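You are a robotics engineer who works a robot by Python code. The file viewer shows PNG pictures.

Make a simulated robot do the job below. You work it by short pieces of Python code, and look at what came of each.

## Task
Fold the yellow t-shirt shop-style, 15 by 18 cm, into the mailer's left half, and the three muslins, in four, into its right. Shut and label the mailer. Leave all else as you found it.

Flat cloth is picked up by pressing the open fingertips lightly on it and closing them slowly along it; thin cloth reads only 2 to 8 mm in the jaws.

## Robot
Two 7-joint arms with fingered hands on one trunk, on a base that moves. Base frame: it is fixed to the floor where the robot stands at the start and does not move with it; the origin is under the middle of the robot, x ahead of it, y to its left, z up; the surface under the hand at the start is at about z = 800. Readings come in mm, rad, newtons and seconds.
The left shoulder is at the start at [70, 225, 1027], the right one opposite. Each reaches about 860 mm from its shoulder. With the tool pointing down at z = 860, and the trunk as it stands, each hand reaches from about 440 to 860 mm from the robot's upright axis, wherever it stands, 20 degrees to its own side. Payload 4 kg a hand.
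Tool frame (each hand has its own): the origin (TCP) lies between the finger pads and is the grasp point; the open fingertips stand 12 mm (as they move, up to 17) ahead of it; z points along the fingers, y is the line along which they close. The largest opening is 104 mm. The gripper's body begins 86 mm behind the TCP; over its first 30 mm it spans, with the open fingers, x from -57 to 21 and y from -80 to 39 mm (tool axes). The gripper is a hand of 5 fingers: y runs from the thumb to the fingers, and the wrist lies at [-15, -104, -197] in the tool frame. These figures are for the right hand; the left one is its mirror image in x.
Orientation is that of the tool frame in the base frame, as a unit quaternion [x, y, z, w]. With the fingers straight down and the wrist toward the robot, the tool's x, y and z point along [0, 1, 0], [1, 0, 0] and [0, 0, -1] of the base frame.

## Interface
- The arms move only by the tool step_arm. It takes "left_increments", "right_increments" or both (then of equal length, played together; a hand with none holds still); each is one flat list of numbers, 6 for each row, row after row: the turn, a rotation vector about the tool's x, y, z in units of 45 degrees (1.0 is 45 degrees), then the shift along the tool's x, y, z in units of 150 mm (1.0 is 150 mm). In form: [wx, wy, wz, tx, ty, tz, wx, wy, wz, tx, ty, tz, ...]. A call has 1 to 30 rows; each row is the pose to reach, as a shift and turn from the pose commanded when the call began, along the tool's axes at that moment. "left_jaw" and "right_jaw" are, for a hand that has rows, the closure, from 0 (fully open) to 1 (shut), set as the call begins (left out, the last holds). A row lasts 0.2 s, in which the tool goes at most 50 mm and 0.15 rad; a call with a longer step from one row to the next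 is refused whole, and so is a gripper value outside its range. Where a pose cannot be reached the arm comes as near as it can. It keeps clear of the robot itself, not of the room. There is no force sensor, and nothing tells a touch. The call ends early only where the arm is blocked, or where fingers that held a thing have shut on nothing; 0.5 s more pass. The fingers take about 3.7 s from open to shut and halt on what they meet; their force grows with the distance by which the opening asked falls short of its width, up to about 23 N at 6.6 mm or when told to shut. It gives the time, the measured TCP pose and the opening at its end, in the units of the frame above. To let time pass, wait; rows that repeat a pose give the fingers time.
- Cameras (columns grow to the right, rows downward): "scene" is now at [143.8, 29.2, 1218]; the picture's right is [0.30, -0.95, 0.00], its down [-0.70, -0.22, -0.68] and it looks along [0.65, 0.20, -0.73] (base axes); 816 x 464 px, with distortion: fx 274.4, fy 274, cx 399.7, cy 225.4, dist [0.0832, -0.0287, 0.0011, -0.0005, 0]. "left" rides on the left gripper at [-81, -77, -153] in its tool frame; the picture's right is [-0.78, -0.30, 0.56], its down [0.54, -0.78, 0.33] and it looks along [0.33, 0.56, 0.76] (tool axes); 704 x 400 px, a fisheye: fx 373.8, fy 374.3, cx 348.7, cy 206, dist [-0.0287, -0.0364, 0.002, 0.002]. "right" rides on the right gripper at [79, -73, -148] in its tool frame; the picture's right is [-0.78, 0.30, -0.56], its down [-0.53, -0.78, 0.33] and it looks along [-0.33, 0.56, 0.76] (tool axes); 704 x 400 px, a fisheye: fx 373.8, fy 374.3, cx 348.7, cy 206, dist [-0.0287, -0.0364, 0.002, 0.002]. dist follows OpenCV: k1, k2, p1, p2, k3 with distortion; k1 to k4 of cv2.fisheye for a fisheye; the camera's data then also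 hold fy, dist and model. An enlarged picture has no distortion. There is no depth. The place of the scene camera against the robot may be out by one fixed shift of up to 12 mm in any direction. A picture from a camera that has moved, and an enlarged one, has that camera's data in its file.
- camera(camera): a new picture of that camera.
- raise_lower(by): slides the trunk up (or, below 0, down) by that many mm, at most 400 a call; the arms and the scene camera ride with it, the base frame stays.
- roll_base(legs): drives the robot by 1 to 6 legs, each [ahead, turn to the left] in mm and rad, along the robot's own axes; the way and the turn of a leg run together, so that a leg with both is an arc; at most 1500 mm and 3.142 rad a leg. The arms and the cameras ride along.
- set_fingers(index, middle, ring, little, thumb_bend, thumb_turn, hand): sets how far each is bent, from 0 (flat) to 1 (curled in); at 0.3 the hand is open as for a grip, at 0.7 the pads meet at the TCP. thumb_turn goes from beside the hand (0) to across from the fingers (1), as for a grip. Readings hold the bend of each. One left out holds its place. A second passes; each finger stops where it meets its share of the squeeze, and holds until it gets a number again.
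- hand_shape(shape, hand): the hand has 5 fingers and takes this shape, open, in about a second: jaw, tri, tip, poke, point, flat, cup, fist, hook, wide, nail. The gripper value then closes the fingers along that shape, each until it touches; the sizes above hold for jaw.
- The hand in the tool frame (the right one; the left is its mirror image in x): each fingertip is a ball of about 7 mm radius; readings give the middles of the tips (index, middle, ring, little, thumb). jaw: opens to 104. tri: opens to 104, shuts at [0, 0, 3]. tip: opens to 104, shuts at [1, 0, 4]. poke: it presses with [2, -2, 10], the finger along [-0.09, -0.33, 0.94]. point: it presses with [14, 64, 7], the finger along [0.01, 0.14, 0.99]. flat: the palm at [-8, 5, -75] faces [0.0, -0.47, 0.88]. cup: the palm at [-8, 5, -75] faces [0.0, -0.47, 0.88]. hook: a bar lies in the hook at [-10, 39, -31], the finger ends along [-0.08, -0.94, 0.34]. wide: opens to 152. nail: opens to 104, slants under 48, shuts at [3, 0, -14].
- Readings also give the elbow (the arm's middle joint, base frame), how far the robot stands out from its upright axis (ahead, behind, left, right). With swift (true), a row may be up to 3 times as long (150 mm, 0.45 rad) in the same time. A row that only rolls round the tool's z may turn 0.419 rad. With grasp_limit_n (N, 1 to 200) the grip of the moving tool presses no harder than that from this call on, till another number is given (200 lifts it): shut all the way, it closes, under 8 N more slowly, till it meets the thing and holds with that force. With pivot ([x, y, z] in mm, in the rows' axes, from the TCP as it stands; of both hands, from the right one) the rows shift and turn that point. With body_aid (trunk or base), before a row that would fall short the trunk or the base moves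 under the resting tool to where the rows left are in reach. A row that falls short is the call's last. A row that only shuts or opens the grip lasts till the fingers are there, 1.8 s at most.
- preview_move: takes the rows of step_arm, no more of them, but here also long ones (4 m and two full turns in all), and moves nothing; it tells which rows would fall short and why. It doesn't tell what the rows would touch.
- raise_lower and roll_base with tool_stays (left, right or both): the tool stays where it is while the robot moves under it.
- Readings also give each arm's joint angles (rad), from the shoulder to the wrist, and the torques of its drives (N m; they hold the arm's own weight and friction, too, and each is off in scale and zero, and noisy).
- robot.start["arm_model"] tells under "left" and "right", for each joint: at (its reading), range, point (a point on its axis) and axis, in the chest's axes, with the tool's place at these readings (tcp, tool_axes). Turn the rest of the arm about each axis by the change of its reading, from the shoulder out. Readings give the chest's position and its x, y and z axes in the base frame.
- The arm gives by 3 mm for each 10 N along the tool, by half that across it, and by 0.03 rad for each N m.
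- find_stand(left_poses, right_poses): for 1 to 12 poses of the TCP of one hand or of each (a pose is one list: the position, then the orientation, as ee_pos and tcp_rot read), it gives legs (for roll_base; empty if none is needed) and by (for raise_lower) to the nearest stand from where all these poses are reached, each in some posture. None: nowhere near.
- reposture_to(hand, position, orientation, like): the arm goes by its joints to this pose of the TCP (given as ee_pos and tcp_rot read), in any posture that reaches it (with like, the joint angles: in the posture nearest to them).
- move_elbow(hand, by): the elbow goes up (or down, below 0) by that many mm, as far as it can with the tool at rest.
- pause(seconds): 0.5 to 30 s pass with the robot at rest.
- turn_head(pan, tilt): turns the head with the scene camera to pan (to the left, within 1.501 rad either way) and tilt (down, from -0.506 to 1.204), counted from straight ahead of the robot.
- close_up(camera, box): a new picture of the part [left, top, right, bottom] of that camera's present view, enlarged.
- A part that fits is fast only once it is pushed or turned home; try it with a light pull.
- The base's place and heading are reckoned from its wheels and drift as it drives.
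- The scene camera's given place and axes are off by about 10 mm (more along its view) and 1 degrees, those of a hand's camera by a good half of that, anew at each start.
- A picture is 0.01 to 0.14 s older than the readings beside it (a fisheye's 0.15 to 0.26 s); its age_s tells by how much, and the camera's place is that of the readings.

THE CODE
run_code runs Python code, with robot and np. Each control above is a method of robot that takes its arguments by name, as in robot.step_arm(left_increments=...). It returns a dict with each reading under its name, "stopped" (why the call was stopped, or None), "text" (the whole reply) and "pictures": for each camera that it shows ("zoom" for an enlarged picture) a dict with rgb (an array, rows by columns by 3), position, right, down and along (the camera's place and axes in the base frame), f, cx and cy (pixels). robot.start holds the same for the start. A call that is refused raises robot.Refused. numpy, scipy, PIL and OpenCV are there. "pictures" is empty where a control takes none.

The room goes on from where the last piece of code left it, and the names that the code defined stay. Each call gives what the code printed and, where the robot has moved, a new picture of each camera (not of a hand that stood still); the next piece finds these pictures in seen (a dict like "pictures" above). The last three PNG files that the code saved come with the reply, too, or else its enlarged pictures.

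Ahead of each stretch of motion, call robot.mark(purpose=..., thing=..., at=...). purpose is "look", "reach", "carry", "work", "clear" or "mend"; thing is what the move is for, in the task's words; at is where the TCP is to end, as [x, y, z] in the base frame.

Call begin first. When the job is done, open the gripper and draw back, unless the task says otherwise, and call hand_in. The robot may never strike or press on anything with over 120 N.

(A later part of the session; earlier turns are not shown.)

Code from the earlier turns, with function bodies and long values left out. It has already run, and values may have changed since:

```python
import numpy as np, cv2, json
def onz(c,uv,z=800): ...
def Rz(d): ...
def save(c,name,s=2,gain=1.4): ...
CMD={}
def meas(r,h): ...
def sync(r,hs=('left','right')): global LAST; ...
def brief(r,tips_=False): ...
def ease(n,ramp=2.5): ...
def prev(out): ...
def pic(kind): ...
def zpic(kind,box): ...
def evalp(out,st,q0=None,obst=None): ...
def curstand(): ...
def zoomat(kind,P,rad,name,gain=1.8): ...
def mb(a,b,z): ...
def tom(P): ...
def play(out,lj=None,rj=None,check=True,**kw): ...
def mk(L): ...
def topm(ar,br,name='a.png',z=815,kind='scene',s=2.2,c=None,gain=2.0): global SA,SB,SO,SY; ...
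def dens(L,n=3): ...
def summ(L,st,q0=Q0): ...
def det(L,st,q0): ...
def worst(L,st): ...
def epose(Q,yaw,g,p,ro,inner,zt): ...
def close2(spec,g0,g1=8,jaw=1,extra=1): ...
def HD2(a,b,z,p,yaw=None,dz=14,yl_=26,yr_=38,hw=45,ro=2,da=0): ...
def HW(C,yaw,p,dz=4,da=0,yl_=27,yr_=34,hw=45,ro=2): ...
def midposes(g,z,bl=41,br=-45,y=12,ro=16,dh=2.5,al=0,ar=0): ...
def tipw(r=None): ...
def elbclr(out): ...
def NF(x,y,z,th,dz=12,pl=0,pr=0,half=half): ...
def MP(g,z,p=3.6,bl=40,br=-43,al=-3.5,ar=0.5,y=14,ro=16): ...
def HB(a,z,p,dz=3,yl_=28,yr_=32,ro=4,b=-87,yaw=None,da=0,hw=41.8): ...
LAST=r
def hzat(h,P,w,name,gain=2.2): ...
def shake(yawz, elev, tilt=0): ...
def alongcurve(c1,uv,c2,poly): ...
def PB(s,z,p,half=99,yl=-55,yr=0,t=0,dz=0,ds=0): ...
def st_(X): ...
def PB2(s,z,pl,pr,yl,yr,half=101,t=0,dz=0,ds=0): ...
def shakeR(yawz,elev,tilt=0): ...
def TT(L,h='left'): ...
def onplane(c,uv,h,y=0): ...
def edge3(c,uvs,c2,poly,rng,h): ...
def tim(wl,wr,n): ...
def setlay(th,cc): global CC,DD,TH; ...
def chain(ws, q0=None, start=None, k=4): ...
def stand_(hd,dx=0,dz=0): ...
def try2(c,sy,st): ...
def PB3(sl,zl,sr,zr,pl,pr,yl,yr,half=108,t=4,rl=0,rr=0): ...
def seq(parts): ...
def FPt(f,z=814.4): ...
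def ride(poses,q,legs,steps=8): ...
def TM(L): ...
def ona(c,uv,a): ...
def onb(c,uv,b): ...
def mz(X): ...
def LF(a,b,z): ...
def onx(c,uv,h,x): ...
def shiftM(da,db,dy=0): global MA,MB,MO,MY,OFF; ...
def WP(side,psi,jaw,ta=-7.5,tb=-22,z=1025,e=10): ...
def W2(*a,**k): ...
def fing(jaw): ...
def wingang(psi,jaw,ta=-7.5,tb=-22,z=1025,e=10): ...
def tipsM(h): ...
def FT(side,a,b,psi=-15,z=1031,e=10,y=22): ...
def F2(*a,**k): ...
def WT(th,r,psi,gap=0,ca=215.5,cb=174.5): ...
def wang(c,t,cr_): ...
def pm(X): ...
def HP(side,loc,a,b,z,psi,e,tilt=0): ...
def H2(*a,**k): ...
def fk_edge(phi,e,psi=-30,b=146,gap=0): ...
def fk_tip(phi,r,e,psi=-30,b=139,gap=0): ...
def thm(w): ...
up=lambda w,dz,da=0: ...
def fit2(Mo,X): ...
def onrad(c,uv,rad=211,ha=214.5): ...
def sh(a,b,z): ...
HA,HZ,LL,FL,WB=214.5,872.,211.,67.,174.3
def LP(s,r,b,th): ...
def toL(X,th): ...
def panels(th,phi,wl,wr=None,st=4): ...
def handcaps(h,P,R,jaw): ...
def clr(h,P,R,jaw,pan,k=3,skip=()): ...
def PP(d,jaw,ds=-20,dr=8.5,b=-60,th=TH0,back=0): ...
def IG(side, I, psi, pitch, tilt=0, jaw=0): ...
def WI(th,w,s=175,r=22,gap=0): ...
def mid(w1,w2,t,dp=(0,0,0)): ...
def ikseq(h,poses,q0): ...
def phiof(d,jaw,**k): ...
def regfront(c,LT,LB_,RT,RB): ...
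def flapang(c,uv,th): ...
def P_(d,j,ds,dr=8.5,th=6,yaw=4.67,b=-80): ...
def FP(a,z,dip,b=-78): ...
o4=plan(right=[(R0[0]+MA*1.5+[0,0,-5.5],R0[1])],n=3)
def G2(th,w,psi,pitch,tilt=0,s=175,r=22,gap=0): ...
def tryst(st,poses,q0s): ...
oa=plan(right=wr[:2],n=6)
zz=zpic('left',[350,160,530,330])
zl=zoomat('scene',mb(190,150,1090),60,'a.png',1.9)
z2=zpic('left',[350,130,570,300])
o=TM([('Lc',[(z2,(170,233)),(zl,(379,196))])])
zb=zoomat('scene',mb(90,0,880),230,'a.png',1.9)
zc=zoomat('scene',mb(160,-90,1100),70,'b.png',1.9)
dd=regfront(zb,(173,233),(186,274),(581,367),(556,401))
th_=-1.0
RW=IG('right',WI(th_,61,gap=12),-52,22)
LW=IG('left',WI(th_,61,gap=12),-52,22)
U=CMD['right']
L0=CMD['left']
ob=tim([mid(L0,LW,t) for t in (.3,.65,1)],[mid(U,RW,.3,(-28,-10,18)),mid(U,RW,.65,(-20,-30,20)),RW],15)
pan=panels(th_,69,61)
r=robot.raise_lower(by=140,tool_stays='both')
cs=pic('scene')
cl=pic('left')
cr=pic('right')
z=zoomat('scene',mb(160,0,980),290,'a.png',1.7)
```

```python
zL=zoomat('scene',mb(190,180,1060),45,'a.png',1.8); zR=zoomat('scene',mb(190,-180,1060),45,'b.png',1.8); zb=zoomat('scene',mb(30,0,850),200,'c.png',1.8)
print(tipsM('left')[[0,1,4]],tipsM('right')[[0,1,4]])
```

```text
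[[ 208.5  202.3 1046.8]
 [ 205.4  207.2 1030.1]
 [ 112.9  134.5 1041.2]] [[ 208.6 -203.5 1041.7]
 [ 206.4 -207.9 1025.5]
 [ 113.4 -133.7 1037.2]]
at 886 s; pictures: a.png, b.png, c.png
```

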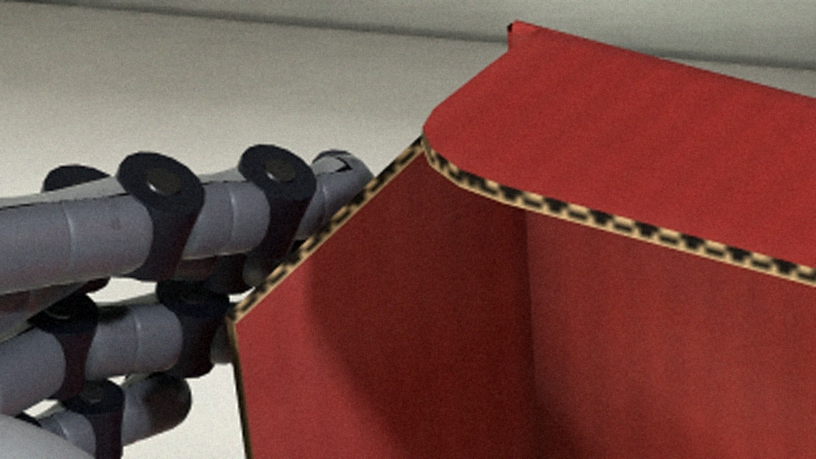

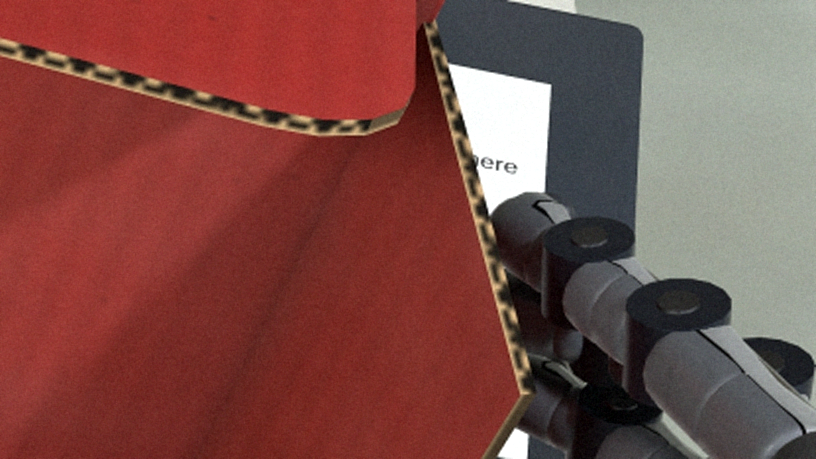

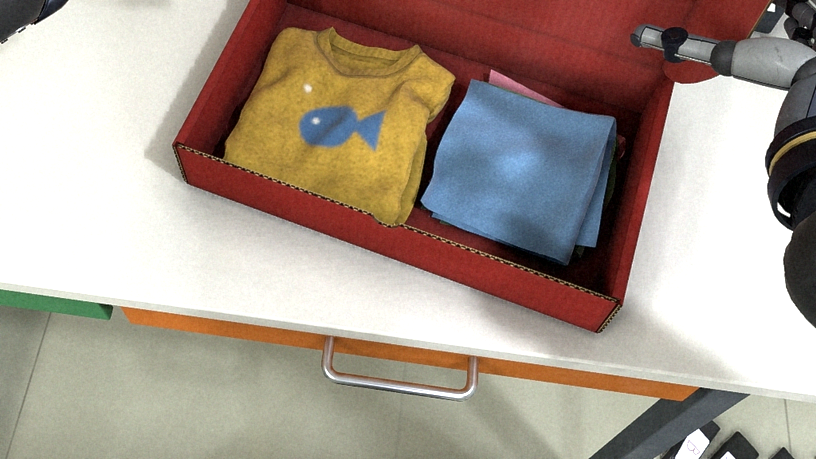

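```python
o=TM([('Lc',[(cl,(795/2,341/2)),(zL,(513,25))]),('Rc',[(cr,(575/2,325/2)),(z,(577,170))]),('Lw',[(cl,(588/2,461/2)),(zL,(232,318))]),('Rw',[(cr,(766/2,430/2)),(zR,(526,394))])])
print(regfront(zb,(173,145),(185,183),(623,305),(599,334)))
print(onrad(cl,(795/2,341/2),212),onrad(cr,(575/2,325/2),212),onrad(zL,(513,25),212),onrad(z,(577,170),212))
print('finger check',pm(onz(zL,(343,180),1046.8)),pm(onz(zR,(525,225),1041.7)))
cold=dict(cs); cold['position']=np.array(cs['position'])-[0,0,138.7]
def oldm(X): d=np.array(X).ravel()[:2]-[440.8,127.6]; return (Rz(6.93)[:2,:2].T@d).round(1)
for zz_ in (815,825,835): print(zz_,'eye old',oldm(onz(cold,(802/2,441/2),zz_)),'now',pm(onz(zb,(316,121),zz_))[:2])
topm((-30,240),(-215,215),'a.png',z=822,gain=2.2)
```

```text
Lc mb [222.2 171.9] z 1082.7 xy [676. 311.] [0.5 0.5]
Rc mb [ 221.5 -173.8] z 1081.5 xy [636. -32.] [0.7 0.7]
Lw mb [164.4 202.3] z 1056.1 xy [621. 348.] [0.6 0.6]
Rw mb [ 164.5 -204.5] z 1054.3 xy [576. -56.] [0. 0.]
(np.float64(-0.8608888951198516), np.float64(0.36025769215311243), np.float64(-0.3129662617112371))
[ 218.8  172.4 1084. ] [ 217.2 -175.2 1084. ] [ 221.5  171.7 1084. ] [ 218.1 -172.7 1084. ]
finger check [ 212.5  203.6 1046.8] [ 213.5 -203.  1041.7]
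815 eye old [94.8 93.1] now [91.6 96.8]
825 eye old [88.3 92.1] now [86.5 94.5]
835 eye old [81.8 91.1] now [81.4 92.2]
at 888 s; pictures: a.png
```

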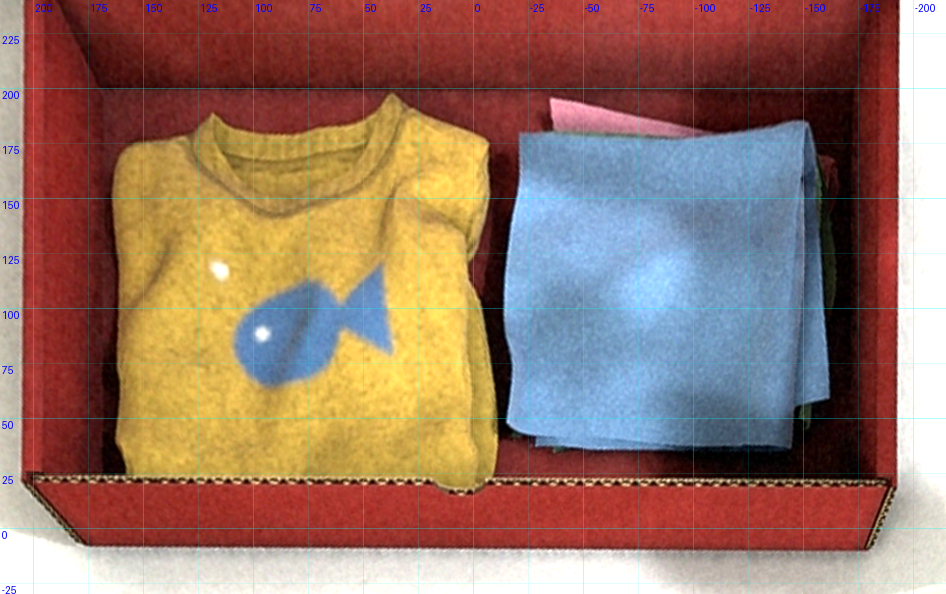

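```python
shiftM(-1.5,-1,0); WB=173.8
print(onrad(cl,(795/2,341/2),212),onrad(cr,(575/2,325/2),212), pm(onz(cr,(890/2,668/2),872)))
def thumbL(w,th): return toL(w[0][0]+w[0][1]@np.array([0,-59.5,1]),th)
def phi_th(w,th):
    T=thumbL(w,th); d=np.array([T[0]-LL,T[1]]); rho=np.sqrt(max(d@d-8.5**2,0)); return np.degrees(np.arctan2(d[1],d[0])+np.arctan2(8.5,rho)).round(1),rho.round(1),T[2].round(1)
def G3(th,w,phi,rho,pitch,s=175,r=21,gap=0,tgap=0):
    # index tips on the wings, thumb tips on the flap
    I=WI(th,w,s,r,gap); p=np.radians(phi); n_=8.5+tgap; T=pm(LP(LL+rho*np.cos(p)+n_*np.sin(p),rho*np.sin(p)-n_*np.cos(p),0,th))
    from scipy.optimize import fsolve
    def f(x):
        P,R=IG('left',I,x[0],pitch,x[1]); X=P+R@np.array([0,-59.5,1]); return [tom(X)[0]-T[0],X[2]-T[2]]
    x=fsolve(f,[-30,5]); G3.last=x.round(1); return IG('left',I,x[0],pitch,x[1]),IG('right',I,x[0],pitch,x[1])
path=[(-1.5,61,69,G2(-1.5,61,-52,22,r=24)),(0,96,69,G2(0,96,-52,22,r=21,gap=-1.5))]
for th,ps,pi,ti in ((15,-52,25,0),(30,-53,30,2),(45,-53,36,8),(56,-50,41,12)): path.append((th,96,69,G2(th,96,ps,pi,ti,r=21,gap=-1.5)))
for th,ph,rho,pi,tg in ((62,69,43,45,10),(64,69,42,46,0),(65,90,40,48,0),(66,110,38,50,0),(72,109,38,52,0),(77,107,38,54,0)):
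    w=G3(th,96,ph,rho,pi,gap=-1.5,tgap=tg); path.append((th,96,ph,w)); print(th,ph,G3.last,phi_th(w,th))
for th,wg,ph,w in path: print(th,ph,[c for c in clr('left',*w[0],0,panels(th,ph,wg),6)][:5])
def prevw(ws): return prev({'left':[w[0] for w in ws],'right':[w[1] for w in ws]})
print(prevw([p[3] for p in path])[:700])
```

```text
[ 220.3  173.4 1084. ] [ 218.7 -174.2 1084. ] [ 191.9 -180.3  872. ]
62 69 [-31.6  11.7] (np.float64(56.2), np.float64(46.0), np.float64(82.3))
64 69 [-27.2   7.3] (np.float64(68.9), np.float64(42.0), np.float64(76.4))
65 90 [-20.9   2.1] (np.float64(90.1), np.float64(40.0), np.float64(69.9))
66 110 [-14.2  -0.5] (np.float64(110.0), np.float64(38.0), np.float64(65.1))
72 109 [-14.3  -2.3] (np.float64(109.0), np.float64(38.0), np.float64(65.3))
77 107 [-14.6  -3.8] (np.float64(107.0), np.float64(38.0), np.float64(65.7))
-1.5 69 [(0.0, 'indtip-wingL'), (0.9, 'ind3-wingL'), (1.5, 'ind2-wingL'), (2.8, 'midtip-wingL'), (3.4, 'mid3-wingL')]
0 69 [(-1.4, 'indtip-wingL'), (3.0, 'ind3-wingL'), (3.9, 'midtip-wingL'), (8.3, 'mid3-wingL'), (9.1, 'ind2-wingL')]
15 69 [(-1.4, 'indtip-wingL'), (2.6, 'ind3-wingL'), (5.1, 'midtip-wingL'), (8.6, 'ind2-wingL'), (9.1, 'mid3-wingL')]
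30 69 [(-1.4, 'indtip-wingL'), (2.6, 'ind3-wingL'), (6.3, 'midtip-wingL'), (8.0, 'ind2-wingL'), (10.1, 'mid3-wingL')]
45 69 [(-1.4, 'indtip-wingL'), (2.2, 'ind3-wingL'), (6.9, 'midtip-wingL'), (7.1, 'ind2-wingL'), (10.6, 'mid3-wingL')]
56 69 [(-1.4, 'indtip-wingL'), (1.9, 'ind3-wingL'), (6.0, 'ind2-wingL'), (7.0, 'midtip-wingL'), (10.1, 'mid3-wingL')]
62 69 [(-1.4, 'indtip-wingL'), (0.3, 'ind3-wingL'), (2.1, 'ind2-wingL'), (4.4, 'midtip-wingL'), (5.9, 'mid3-wingL')]
64 69 [(-1.4, 'indtip-wingL'), (-1.4, 'thtip-flap'), (-0.5, 'ind3-wingL'), (0.3, 'ind2-wingL'), (3.4, 'ind2-lid')]
65 90 [(-3.0, 'ind2-wingL'), (-1.7, 'ind3-wingL'), (-1.5, 'indtip-wingL'), (-1.4, 'ind2-lid'), (-1.4, 'thtip-flap')]
66 110 [(-5.9, 'ind2-wingL'), (-4.7, 'ind2-lid'), (-4.2, 'ind1-lid'), (-3.5, 'ind3-wingL'), (-3.1, 'ind2-flap')]
72 109 [(-9.0, 'ind2-lid'), (-7.4, 'ind2-wingL'), (-6.9, 'ind1-lid'), (-5.4, 'ind1-flap'), (-5.2, 'ind2-flap')]
77 107 [(-9.4, 'ind2-lid'), (-9.4, 'ind2-wingL'), (-4.7, 'ind1-lid'), (-4.6, 'ind3-wingL'), (-4.2, 'ind1-flap')]
every row is in reach
left fingertips at the last pose, as now bent (base frame): [[492.0, 336.0, 892.0], [480.0, 343.0, 881.0], [466.0, 349.0, 875.0], [442.0, 355.0, 881.0], [445.0, 229.0, 882.0]]
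right fingertips at the last pose, as now bent (base frame): [[453.0, -16.0, 891.0], [440.0, -20.0, 881.0], [426.0, -23.0, 874.0], [401.0, -23.0, 880.0], [431.0, 99.0, 881.0]]
at 891 s; pictures: scene
```

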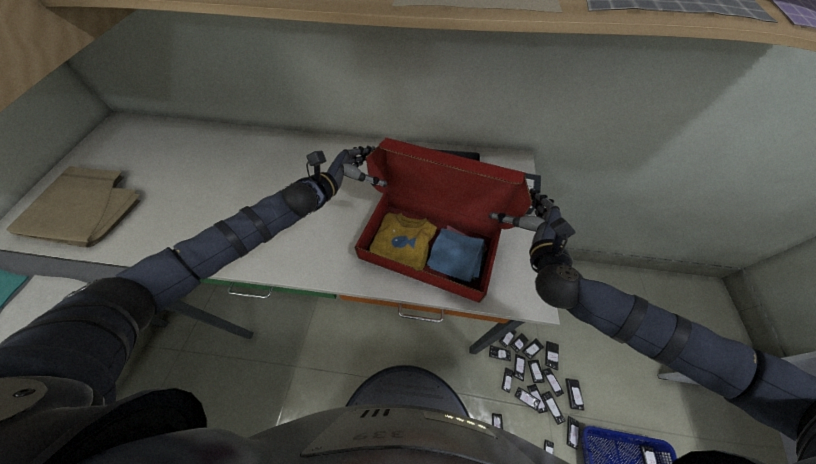

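```python
from scipy.optimize import fsolve
def G2(th,w,psi,pitch,tilt=0,s=175,r=21,gap=0,jaw=.3): I=WI(th,w,s,r,gap); return IG('left',I,psi,pitch,tilt,jaw),IG('right',I,psi,pitch,tilt,jaw)
def G3(th,w,phi,rho,pitch,s=175,r=21,gap=0,tgap=0,jaw=.3):
    I=WI(th,w,s,r,gap); p=np.radians(phi); n_=8.5+tgap; T=pm(LP(LL+rho*np.cos(p)+n_*np.sin(p),rho*np.sin(p)-n_*np.cos(p),0,th))
    def f(x):
        P,R=IG('left',I,x[0],pitch,x[1],jaw); X=P+R@np.array([0,-60.2+52*jaw,3]); return [tom(X)[0]-T[0],X[2]-T[2]]
    x=fsolve(f,[-35,5]); G3.last=x.round(1); return IG('left',I,x[0],pitch,x[1],jaw),IG('right',I,x[0],pitch,x[1],jaw)
SK=[('indtip','wingL'),('ind3','wingL'),('thtip','flap')]
for jaw,s_,pi in ((.25,172,40),(.3,175,40),(.3,175,50),(.3,168,45),(.35,175,45),(.35,180,45)):
    print('jaw',jaw,s_,pi)
    for th,ph,rho in ((64,69,42),(66,110,38),(76,107,38)):
        w=G3(th,96,ph,rho,pi,s=s_,gap=-1.5,jaw=jaw); print('  ',th,ph,G3.last,clr('left',*w[0],jaw,panels(th,ph,96),5,SK))
    for ps in (-72,-80,-88):
        print('   pass',ps,min(clr('left',*G2(th,96,ps,30,ti,s=s_-6,jaw=jaw)[0],jaw,{'flap':panels(th,69,96)['flap']},1)[0] for th,ti in ((30,0),(38,2),(44,4),(50,7),(56,10),(62,14))))
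```

```text
jaw 0.25 172 40
   64 69 [-39.5  11.3] [(5.4, 'midtip-wingL'), (5.9, 'th2-flap'), (6.2, 'ind2-wingL'), (8.5, 'mid3-wingL'), (11.4, 'ind2-lid')]
   66 110 [-21.4   1.6] [(1.1, 'ind2-wingL'), (4.1, 'midtip-wingL'), (5.2, 'mid3-wingL'), (5.3, 'th2-flap'), (5.5, 'ind1-lid')]
   76 107 [-22.2  -2.2] [(-3.0, 'ringtip-side'), (-1.5, 'ring3-side'), (0.3, 'ind2-wingL'), (0.6, 'midtip-side'), (1.6, 'ind1-lid')]
   pass -72 (4.7, 'thtip-flap')
   pass -80 (9.0, 'thtip-flap')
   pass -88 (16.9, 'thtip-flap')
jaw 0.3 175 40
   64 69 [-40.   11.1] [(5.5, 'midtip-wingL'), (6.0, 'th2-flap'), (6.6, 'ind2-wingL'), (8.7, 'mid3-wingL'), (11.7, 'ind2-lid')]
   66 110 [-20.7   0.9] [(1.3, 'ind2-wingL'), (4.2, 'midtip-wingL'), (5.3, 'th2-flap'), (5.4, 'mid3-wingL'), (6.6, 'ind1-lid')]
   76 107 [-21.5  -2.9] [(-2.9, 'ringtip-side'), (-1.0, 'ring3-side'), (0.6, 'ind2-wingL'), (1.6, 'midtip-side'), (2.6, 'ind1-lid')]
   pass -72 (2.9, 'thtip-flap')
   pass -80 (7.5, 'thtip-flap')
   pass -88 (15.2, 'thtip-flap')
jaw 0.3 175 50
   64 69 [-39.5  10.6] [(5.0, 'ind2-wingL'), (6.1, 'th2-flap'), (7.2, 'midtip-wingL'), (8.9, 'ind2-lid'), (9.7, 'mid3-wingL')]
   66 110 [-20.3   0.4] [(0.2, 'ind2-wingL'), (1.5, 'ind1-lid'), (2.4, 'ind2-lid'), (4.5, 'th2-flap'), (4.8, 'ind1-wingL')]
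   76 107 [-21.1  -3.4] [(-0.7, 'ind2-wingL'), (-0.6, 'ringtip-side'), (-0.2, 'ind2-lid'), (0.2, 'ind1-lid'), (1.9, 'ind1-wingL')]
   pass -72 (2.9, 'thtip-flap')
   pass -80 (7.5, 'thtip-flap')
   pass -88 (15.2, 'thtip-flap')
jaw 0.3 168 45
   64 69 [-46.   12.9] [(5.8, 'th2-flap'), (6.9, 'ind2-wingL'), (7.2, 'midtip-wingL'), (10.5, 'mid3-wingL'), (10.7, 'ind2-lid')]
   66 110 [-25.1   2.5] [(2.0, 'ind2-wingL'), (4.8, 'th2-flap'), (5.1, 'midtip-wingL'), (6.2, 'ind1-lid'), (6.4, 'mid3-wingL')]
   76 107 [-26.2  -2. ] [(-0.9, 'ringtip-side'), (0.7, 'midtip-side'), (1.1, 'ind2-wingL'), (1.7, 'ring3-side'), (3.7, 'ind2-lid')]
   pass -72 (-3.9, 'thtip-flap')
   pass -80 (2.3, 'thtip-flap')
   pass -88 (11.3, 'thtip-flap')
jaw 0.35 175 45
   64 69 [-43.   11.5] [(6.1, 'th2-flap'), (6.7, 'ind2-wingL'), (6.8, 'midtip-wingL'), (10.1, 'mid3-wingL'), (10.8, 'ind2-lid')]
   66 110 [-21.9   0.7] [(1.7, 'ind2-wingL'), (4.9, 'midtip-wingL'), (4.9, 'th2-flap'), (5.6, 'ind1-lid'), (6.0, 'mid3-wingL')]
   76 107 [-22.8  -3.3] [(-1.6, 'ringtip-side'), (0.9, 'ind2-wingL'), (1.7, 'ring3-side'), (2.5, 'midtip-side'), (3.0, 'ind1-lid')]
   pass -72 (-1.5, 'thtip-flap')
   pass -80 (3.7, 'thtip-flap')
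   pass -88 (11.9, 'thtip-flap')
jaw 0.35 180 45
   64 69 [-38.5  10. ] [(6.0, 'ind2-wingL'), (6.2, 'th2-flap'), (6.3, 'midtip-wingL'), (9.3, 'mid3-wingL'), (10.5, 'ind2-lid')]
   66 110 [-18.5  -0.8] [(0.8, 'ind2-wingL'), (4.5, 'midtip-wingL'), (4.7, 'ind2-lid'), (5.0, 'th2-flap'), (5.3, 'ind1-lid')]
   76 107 [-19.1  -4.2] [(-2.2, 'ringtip-side'), (-0.2, 'ind2-wingL'), (1.3, 'ind2-lid'), (1.6, 'ring3-side'), (1.7, 'ind1-lid')]
   pass -72 (3.1, 'thtip-flap')
   pass -80 (7.9, 'thtip-flap')
   pass -88 (14.9, 'thtip-flap')
at 891 s; pictures: none, as the robot has not moved
```

```python
JW=.35; THs=-1.3; n=10; out={'left':[],'right':[]}; I0={h:tipsM(h)[0] for h in out}
for i in range(1,n+1):
    t=i/n; s=t*t*(3-2*t); j=min(JW,.05*i); It=WI(THs,61,s=163,r=25,gap=9)
    for h in out:
        I=np.abs(I0[h])*(1-s)+It*s+np.array([3,5,0])*np.sin(np.pi*t); out[h].append(IG(h,I,-52-38*s,22+10*s,0,j))
keep=dict(CMD)
for h in out: CMD[h]=out[h][-1]
o2=seq([([G2(THs,61,-90,32,s=163,r=25,jaw=JW),G2(THs+.5,78,-90,32,s=163,r=23,gap=-.7,jaw=JW),G2(THs+1,96,-90,32,s=163,r=21,gap=-1.2,jaw=JW)],7)]); CMD.update(keep)
for h in out: out[h]+=o2[h]
pan=panels(THs,69,61); print([clr('left',*w,min(JW,.05*(i+1)),pan,1)[0] for i,w in enumerate(out['left'][:12])])
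print(evalp(out,curstand())[:2])
robot.mark(purpose='work',thing='mailer lid wings',at=list(out['left'][-1][0]))
play(out,lj=JW,rj=JW,tips_=True)
cs=pic('scene'); cl=pic('left'); cr=pic('right'); z=zoomat('scene',mb(160,0,980),290,'a.png',1.7); save(cl,'b.png',2,1.4); save(cr,'c.png',2,1.4)
print(tipsM('left')[[0,1,4]],tipsM('right')[[0,1,4]]); print(LAST['left_joint torques'],LAST['right_joint torques'])
```

```text
[(15.0, 'indtip-wingL'), (16.3, 'indtip-wingL'), (17.2, 'indtip-wingL'), (17.5, 'indtip-wingL'), (17.2, 'indtip-wingL'), (16.2, 'indtip-wingL'), (14.8, 'indtip-wingL'), (13.1, 'indtip-wingL'), (11.1, 'indtip-wingL'), (9.2, 'indtip-wingL'), (8.1, 'indtip-wingL'), (4.8, 'indtip-wingL')]
({'left': [0, (0.52, 3), (-40, 'palm-lid')], 'right': [0, (0.5, 4), (80, 'fing-lid')]}, (333, 'fing-fing'))
t=895.7 stopped=None base=[11.2, 88.6, 0.161] chest z=1376.6
 left: [ 607.2  333.4 1032.5] err [0.9 2.2 0.6] rot err 0.8 w=67.5 q=[ 1.32  0.67 -2.    1.05  0.19  0.64  2.34] elbow=[267.0, 555.0, 1301.0]
    tips [[-6.3, 40.8, 4.8], [11.2, 40.8, 3.8], [27.3, 42.0, -0.3], [40.9, 41.6, -11.0], [0.0, -41.6, 2.1]] bend [0.44, 0.44, 0.44, 0.45, 0.44, 0.99]
 right: [ 565.7  -39.  1032.7] err [ 0.6 -2.4  0.8] rot err 0.8 w=68.2 q=[ 0.52  1.17 -1.11  1.85 -0.17 -0.13  2.47] elbow=[242.0, -400.0, 1255.0]
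    tips [[6.2, 42.2, 4.5], [-10.5, 41.2, 4.2], [-26.6, 42.6, 0.1], [-42.5, 40.7, -12.4], [0.0, -41.4, 3.5]] bend [0.43, 0.44, 0.44, 0.46, 0.44, 0.99]
  >> left joints allow a turn about the tool's z of: [0.698, -0.524] | right joints allow a turn about the tool's z of: [3.142, -6.283]
[[ 194.2  180.4 1035.1]
 [ 194.   190.6 1020.9]
 [ 111.7  185.  1031.5]] [[ 195.8 -180.8 1035.6]
 [ 194.7 -189.9 1021.6]
 [ 112.2 -183.9 1030.8]]
[16.67, -0.3, 7.87, 1.11, 0.52, 1.12, -0.02] [11.54, 6.16, 6.02, 5.18, 0.01, 1.11, -0.02]
at 896 s; pictures: scene, right, left, a.png, b.png, c.png
```

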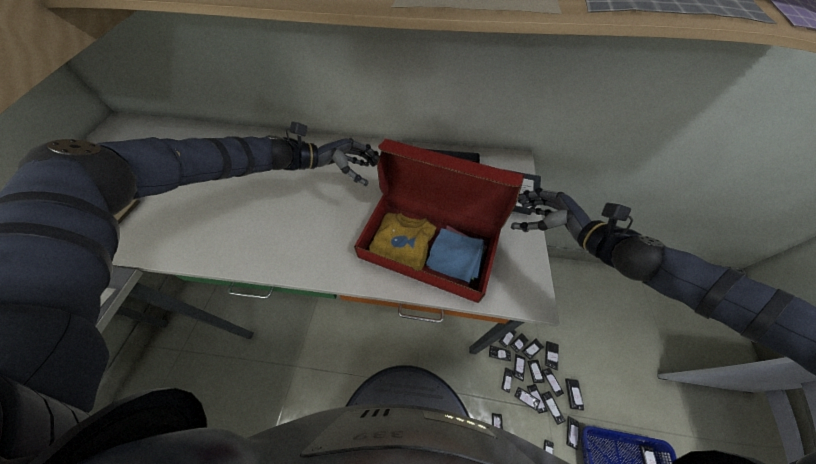

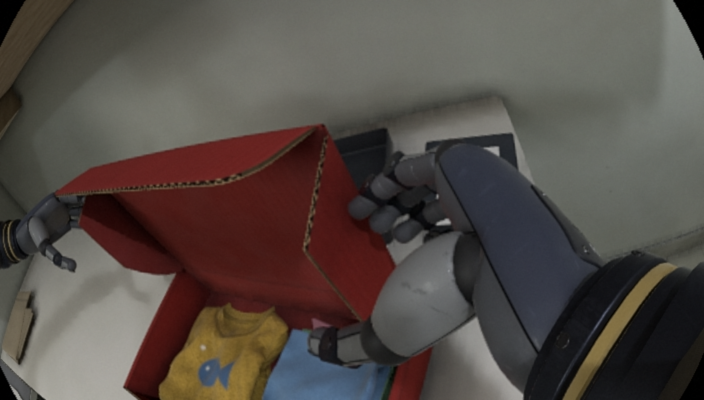

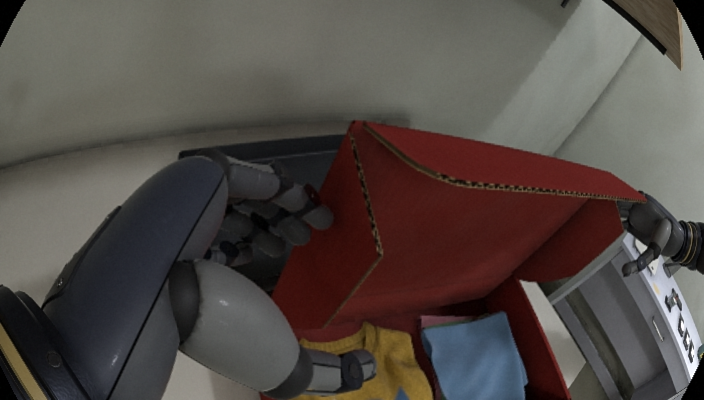

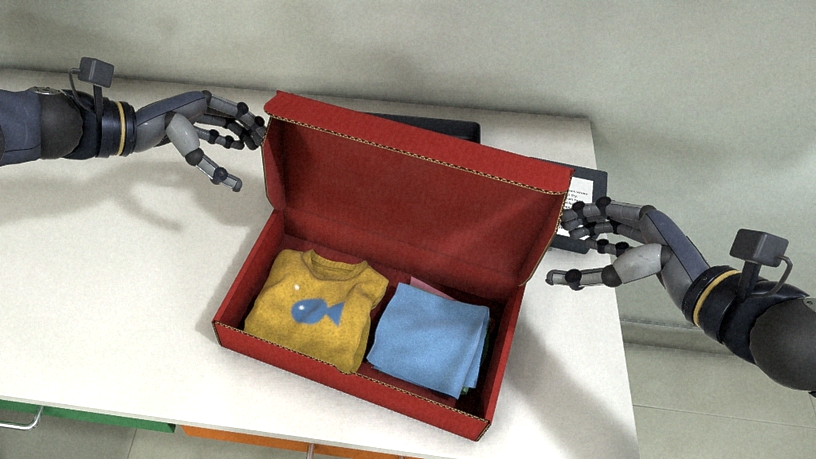

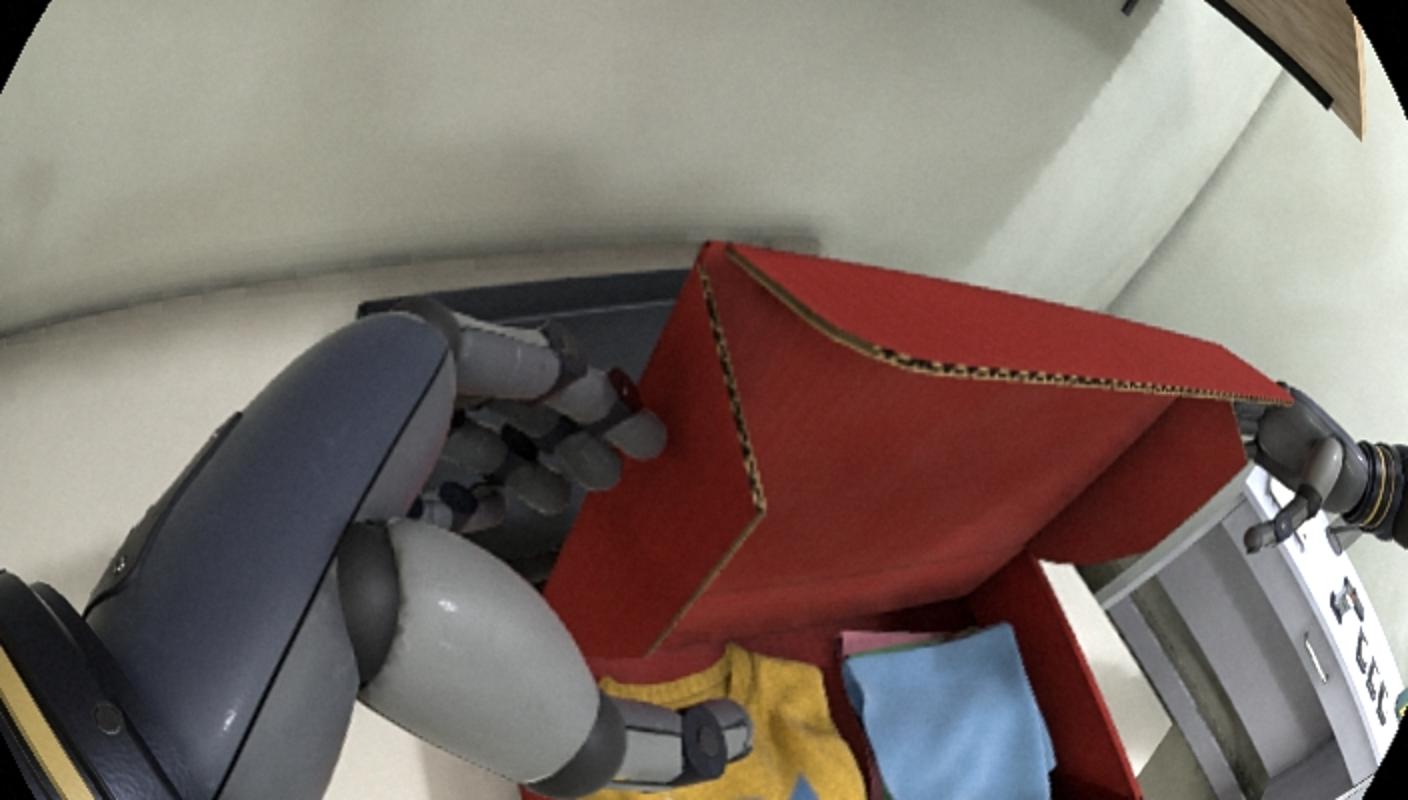

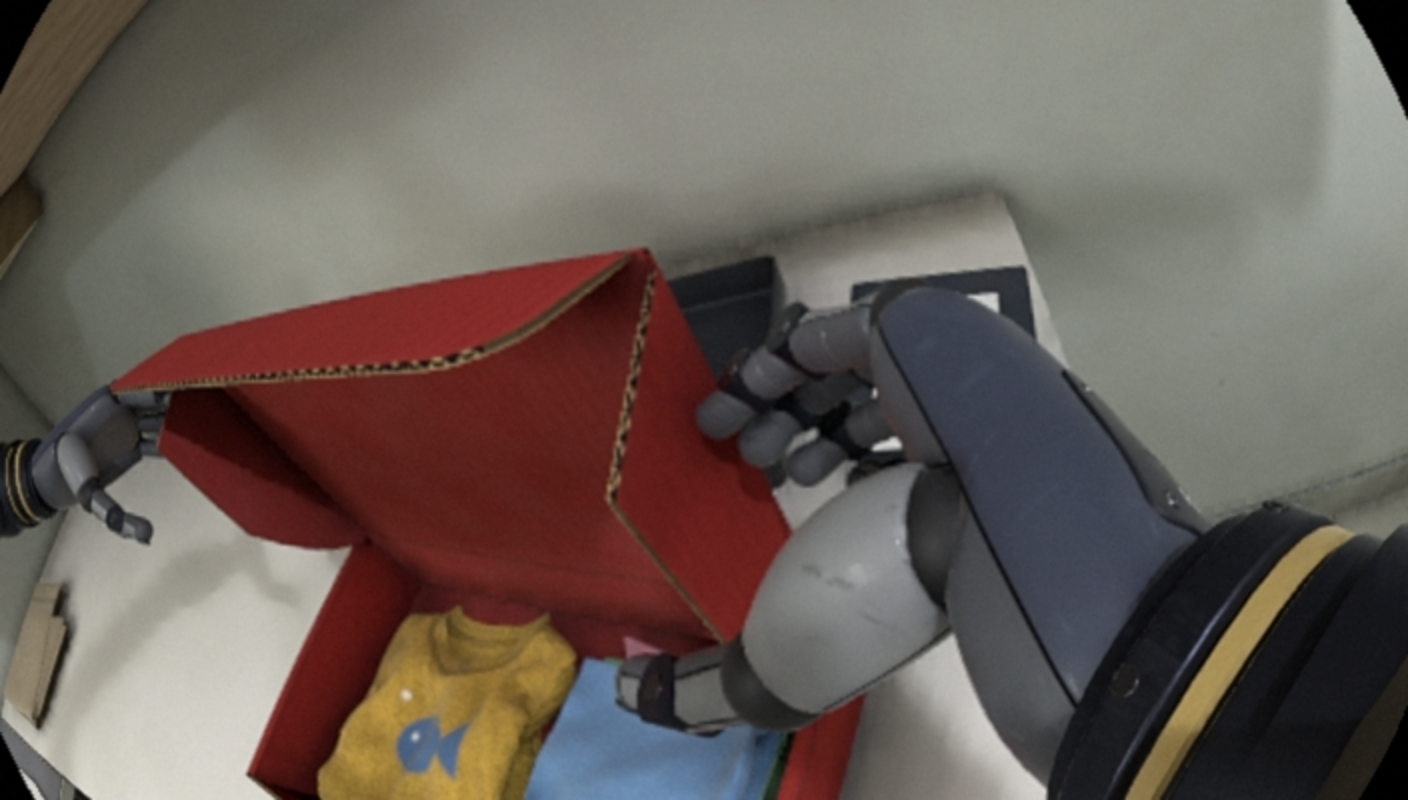

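```python
zL=zoomat('scene',mb(180,172,1020),75,'a.png',2.0); zR=zoomat('scene',mb(180,-172,1020),75,'b.png',2.0)
o=TM([('Lc',[(cl,(709/2,243/2)),(cr,(181/2,337/2)),(z,(278,92))]),('Rc',[(cr,(648/2,250/2)),(cl,(1220/2,344/2)),(z,(574,168))]),('Lw',[(cl,(762/2,512/2)),(cr,(160/2,452/2))]),('Rw',[(cr,(610/2,499/2)),(cl,(1246/2,463/2))]),('Lh',[(cr,(368/2,541/2)),(z,(285,210))]),('Rh',[(cl,(1030/2,553/2)),(z,(519,284))]),('LF',[(cr,(248/2,775/2)),(z,(213,322))])])
print(regfront(z,(213,322),(220,346),(491,422),(477,442)))
print(pm(onz(cl,(762/2,512/2),1054.5)),pm(onz(cr,(610/2,499/2),1054.5)),pm(onz(cl,(703/2,267/2),1075)),pm(onz(cr,(652/2,276/2),1075)))
```

```text
Lc mb [221.4 172.6] z 1083.1 xy [673. 311.] [0.5 1.7 1.3]
Rc mb [ 217.6 -170.9] z 1082.8 xy [631. -30.] [1.  0.3 1.1]
Lw mb [157.2 167.4] z 1053.3 xy [609. 313.] [0.4 0.4]
Rw mb [ 151.9 -170.8] z 1053.8 xy [566. -22.] [0.3 0.3]
Lh mb [209.5 169.8] z 876.1 xy [661. 310.] [1.7 1.7]
Rh mb [ 203.7 -175.2] z 874.0 xy [617. -32.] [1.2 1.2]
LF mb [  4.5 187.6] z 874.6 xy [459. 350.] [1.4 1.4]
(np.float64(1.755380997233495), np.float64(4.083261510087084), np.float64(-0.6628779855273157))
[ 156.1  168.4 1054.5] [ 151.8 -171.3 1054.5] [ 220.4  171.4 1075. ] [ 213.9 -170.4 1075. ]
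at 896 s; pictures: a.png, b.png
```

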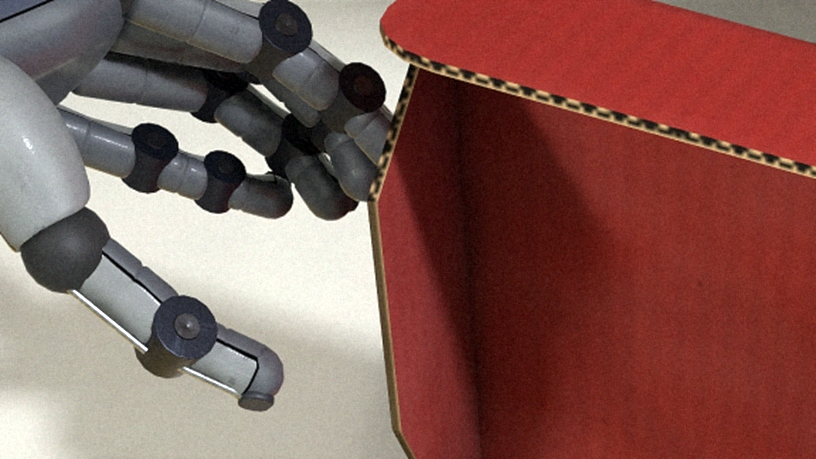

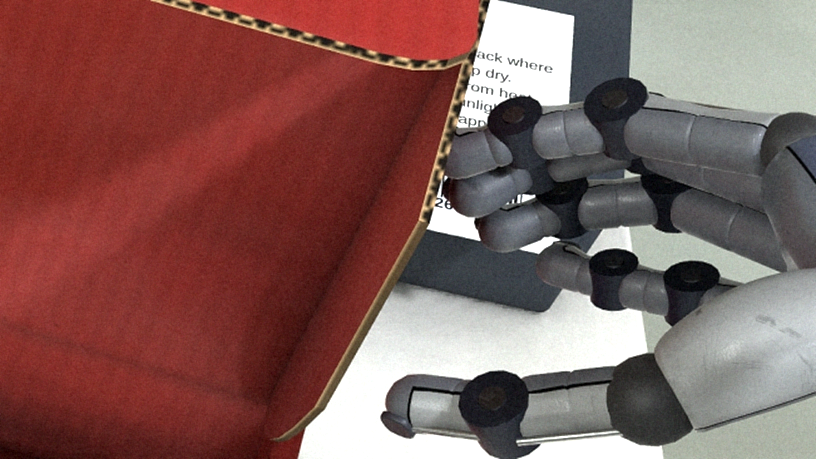

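```python
shiftM(0,3,-.66)
IT=lambda h,j=.35: np.array([-6*(1 if h=='left' else -1),59.2-52*j,3.5])
ST={h:toL(CMD[h][0]+CMD[h][1]@IT(h),-1.3) for h in ('left','right')}; print(ST)
def arcpose(h,th,s,r,b,psi,pitch,tilt):
    return IG(h,np.abs(pm(LP(s,r,b,th))) *[np.sign(pm(LP(s,r,b,th))[0]),1,1],psi,pitch,tilt,JW)
def arcpose(h,th,s,r,b,psi,pitch,tilt):
    X=LP(s,r,b,th); ab=tom(X); return IG(h,[ab[0],abs(ab[1]),X[2]],psi,pitch,tilt,JW)
DB={'left':-1.2,'right':2.6}; out={h:[] for h in ST}
for t in ease(11):
    th=-1.3+31.3*t; u=min(1,t*4)
    for h in ST: s,r_,b=ST[h]; out[h].append(arcpose(h,th,s-2*u,r_,b+DB[h]*u,-90,32,0))
robot.mark(purpose='work',thing='mailer lid',at=list(out['left'][-1][0]))
play(out)
cs=pic('scene'); cl=pic('left'); cr=pic('right'); z=zoomat('scene',mb(120,0,940),270,'a.png',1.7); save(cl,'b.png',2,1.4); save(cr,'c.png',2,1.4)
print(tipsM('left')[[0,1,4]],tipsM('right')[[0,1,4]]); print(LAST['left_joint torques'],LAST['right_joint torques'])
```

```text
{'left': array([162.54 ,  26.533, 178.12 ]), 'right': array([ 162.633,   22.413, -179.657])}
t=898.9 stopped=None base=[11.2, 88.6, 0.161] chest z=1376.7
 left: [526.5 340.3 995. ] err [ 0.  -0.   0.5] rot err 0.4 w=67.5 q=[ 1.2   0.85 -1.95  1.3   0.19  0.56  2.17] elbow=[214.0, 592.0, 1287.0]
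 right: [485.5 -23.8 997.6] err [ 0.5 -0.2  0.9] rot err 0.4 w=68.2 q=[ 0.02  1.11 -0.77  1.99 -0.49 -0.21  2.58] elbow=[179.0, -403.0, 1218.0]
  >> left joints allow a turn about the tool's z of: [1.047, -0.698] | right joints allow a turn about the tool's z of: [3.316, -6.283]
[[110.8 176.7 998.4]
 [111.  185.9 983.3]
 [ 28.7 181.1 994. ]] [[ 115.7 -177.4 1000.4]
 [ 115.5 -185.5  986.6]
 [  32.9 -180.2  995.6]]
[13.49, 3.58, 7.48, 0.51, 0.42, 0.52, -0.12] [6.98, 9.43, 5.02, 4.5, -0.01, 0.35, -0.04]
at 899 s; pictures: scene, right, left, a.png, b.png, c.png
```

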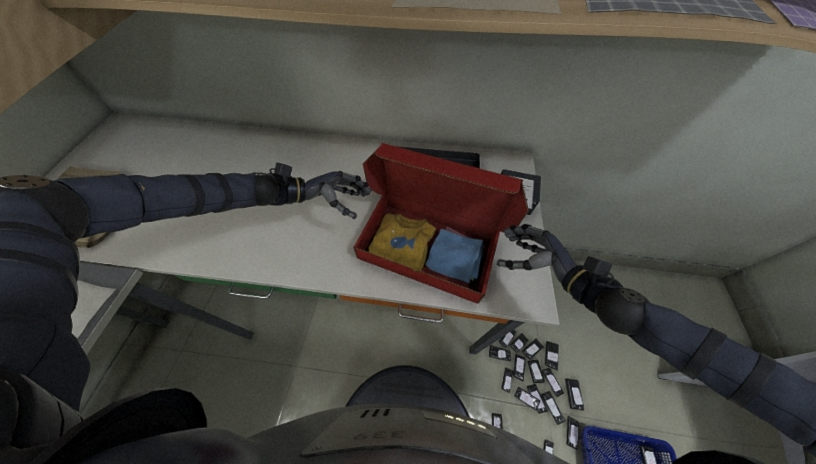

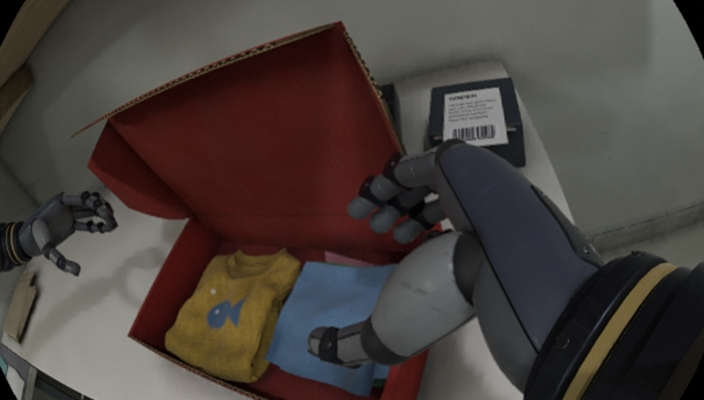

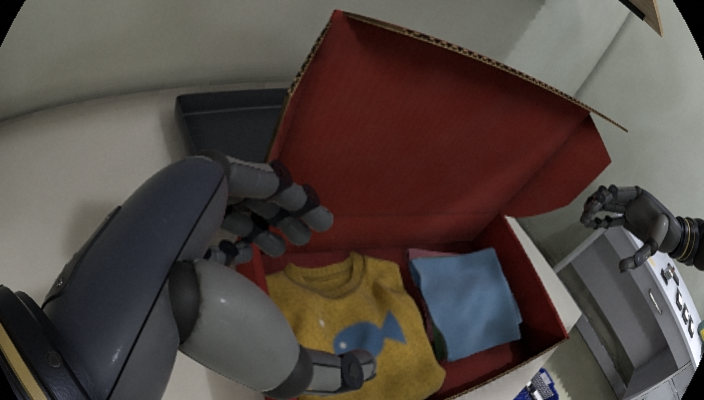

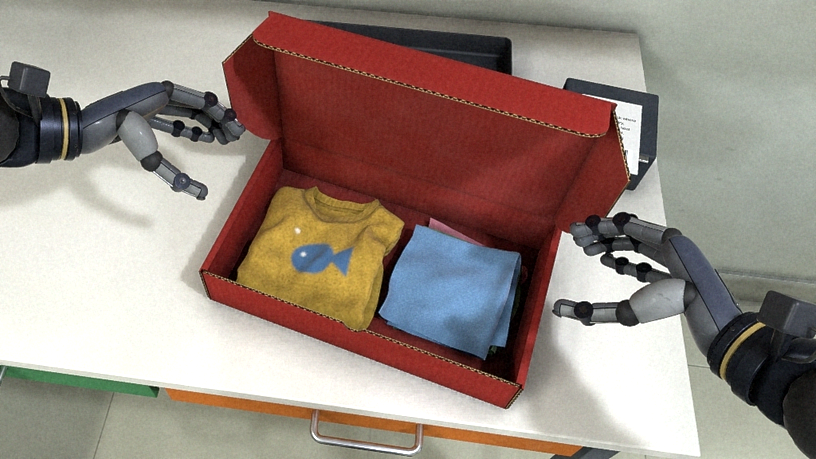

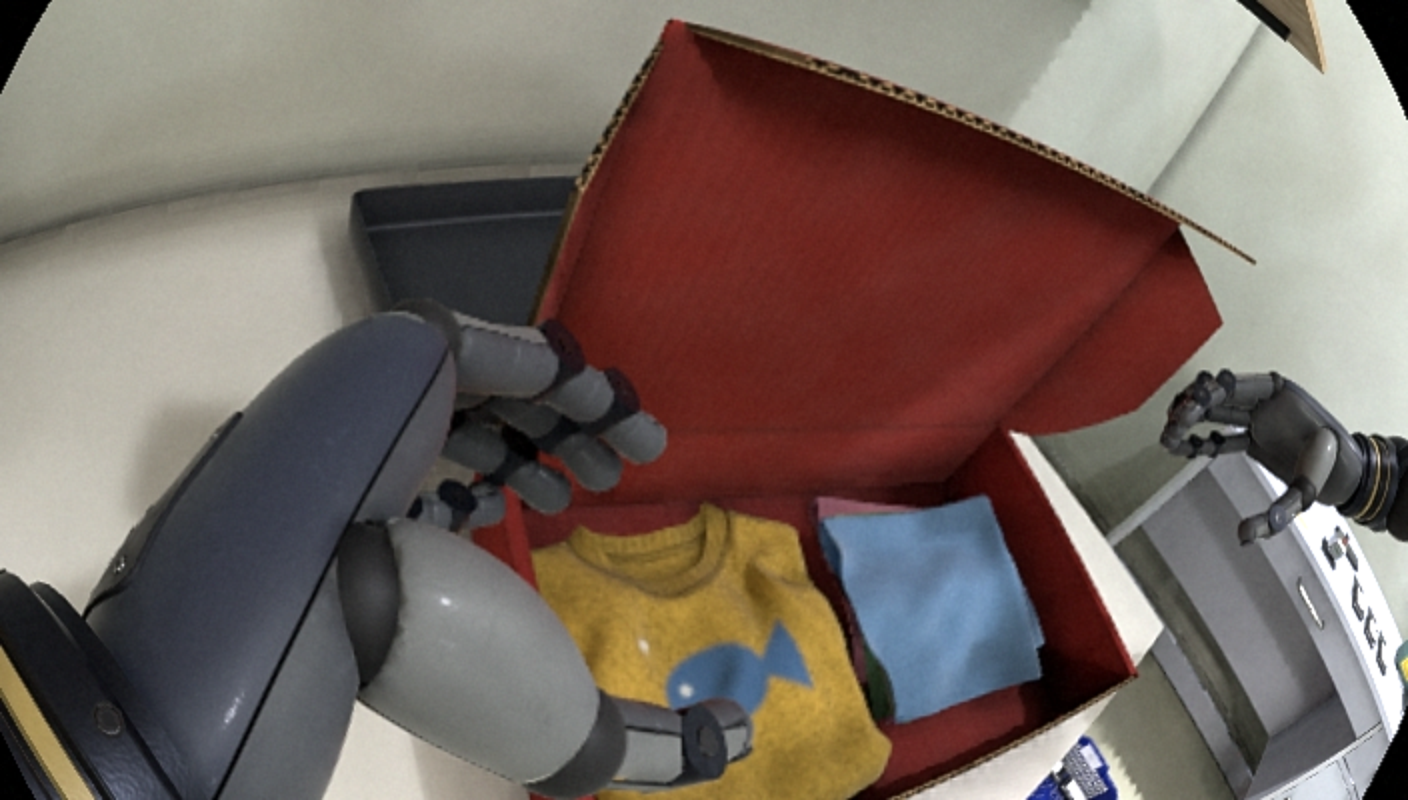

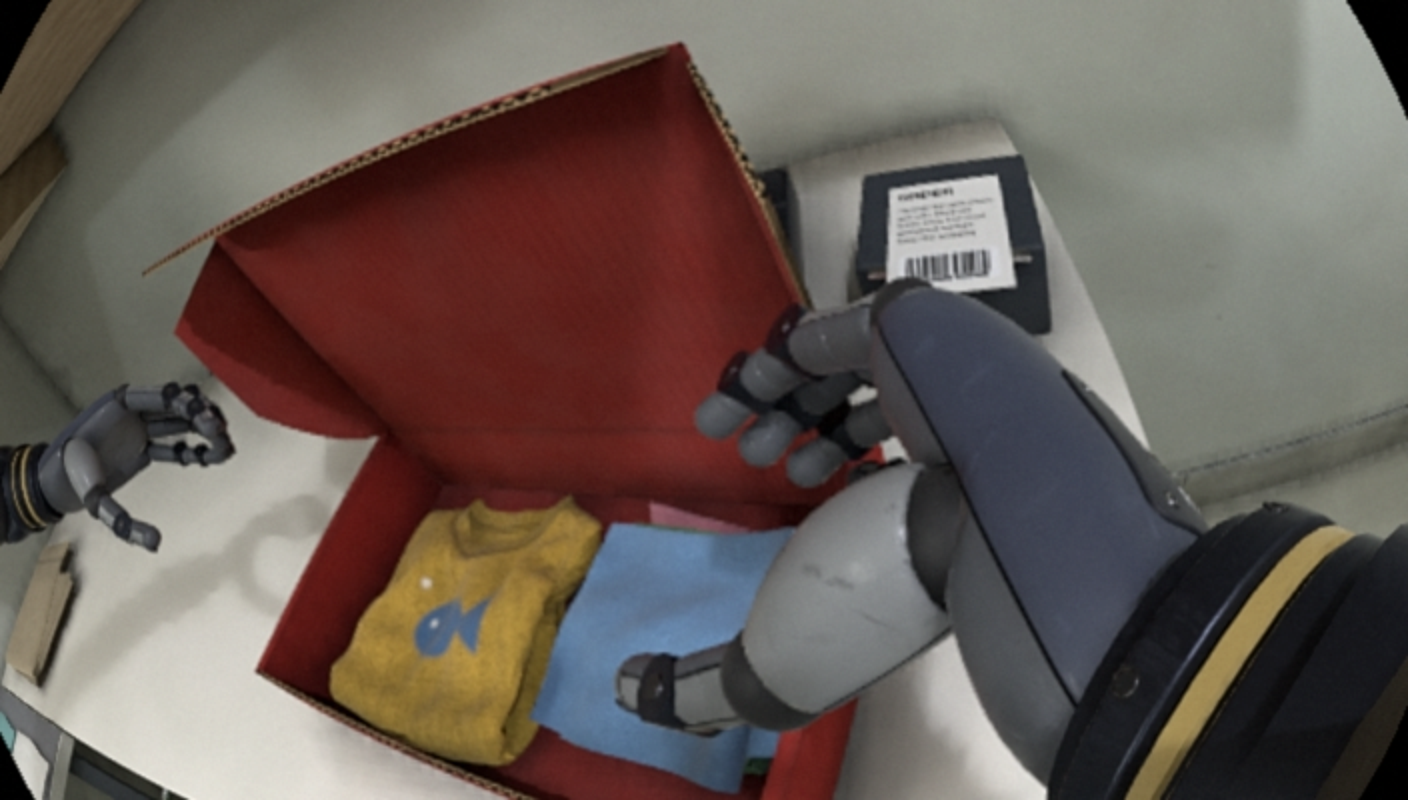

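```python
za=zoomat('right',mb(185,185,900),55,'a.png',2.2); zb_=zoomat('left',mb(185,-185,900),55,'b.png',2.2); zc=zoomat('scene',mb(190,180,880),40,'c.png',2.2)
o=TM([('Lc',[(cl,(677/2,21/2)),(cr,(217/2,240/2)),(z,(270,12))]),('Rc',[(cr,(682/2,43/2)),(z,(616,106))]),('Lw',[(cr,(177/2,332/2)),(z,(223,63))]),('Rw',[(cl,(1222/2,322/2)),(z,(629,178))]),('LF',[(cr,(257/2,669/2)),(z,(199,270))]),('RF',[(cl,(1138/2,676/2)),(z,(525,388))])])
print(regfront(z,(199,270),(208,298),(525,388),(508,409)))
```

```text
Lc mb [203.1 172.3] z 1080.2 xy [657. 313.] [2.2 3.3 2.3]
Rc mb [ 201.9 -171.3] z 1082.6 xy [614. -27.] [0.7 0.7]
Lw mb [149.9 204.8] z 1050.5 xy [608. 352.] [1. 1.]
Rw mb [ 148.9 -200.9] z 1051.2 xy [557. -50.] [1.5 1.5]
LF mb [  0.1 187.4] z 873.7 xy [457. 353.] [1.4 1.4]
RF mb [  -1.8 -184.2] z 871.8 xy [410. -15.] [1.5 1.5]
(np.float64(-0.8137881060910062), np.float64(1.6376927222898132), np.float64(0.06407479896076651))
at 899 s; pictures: a.png, b.png, c.png
```

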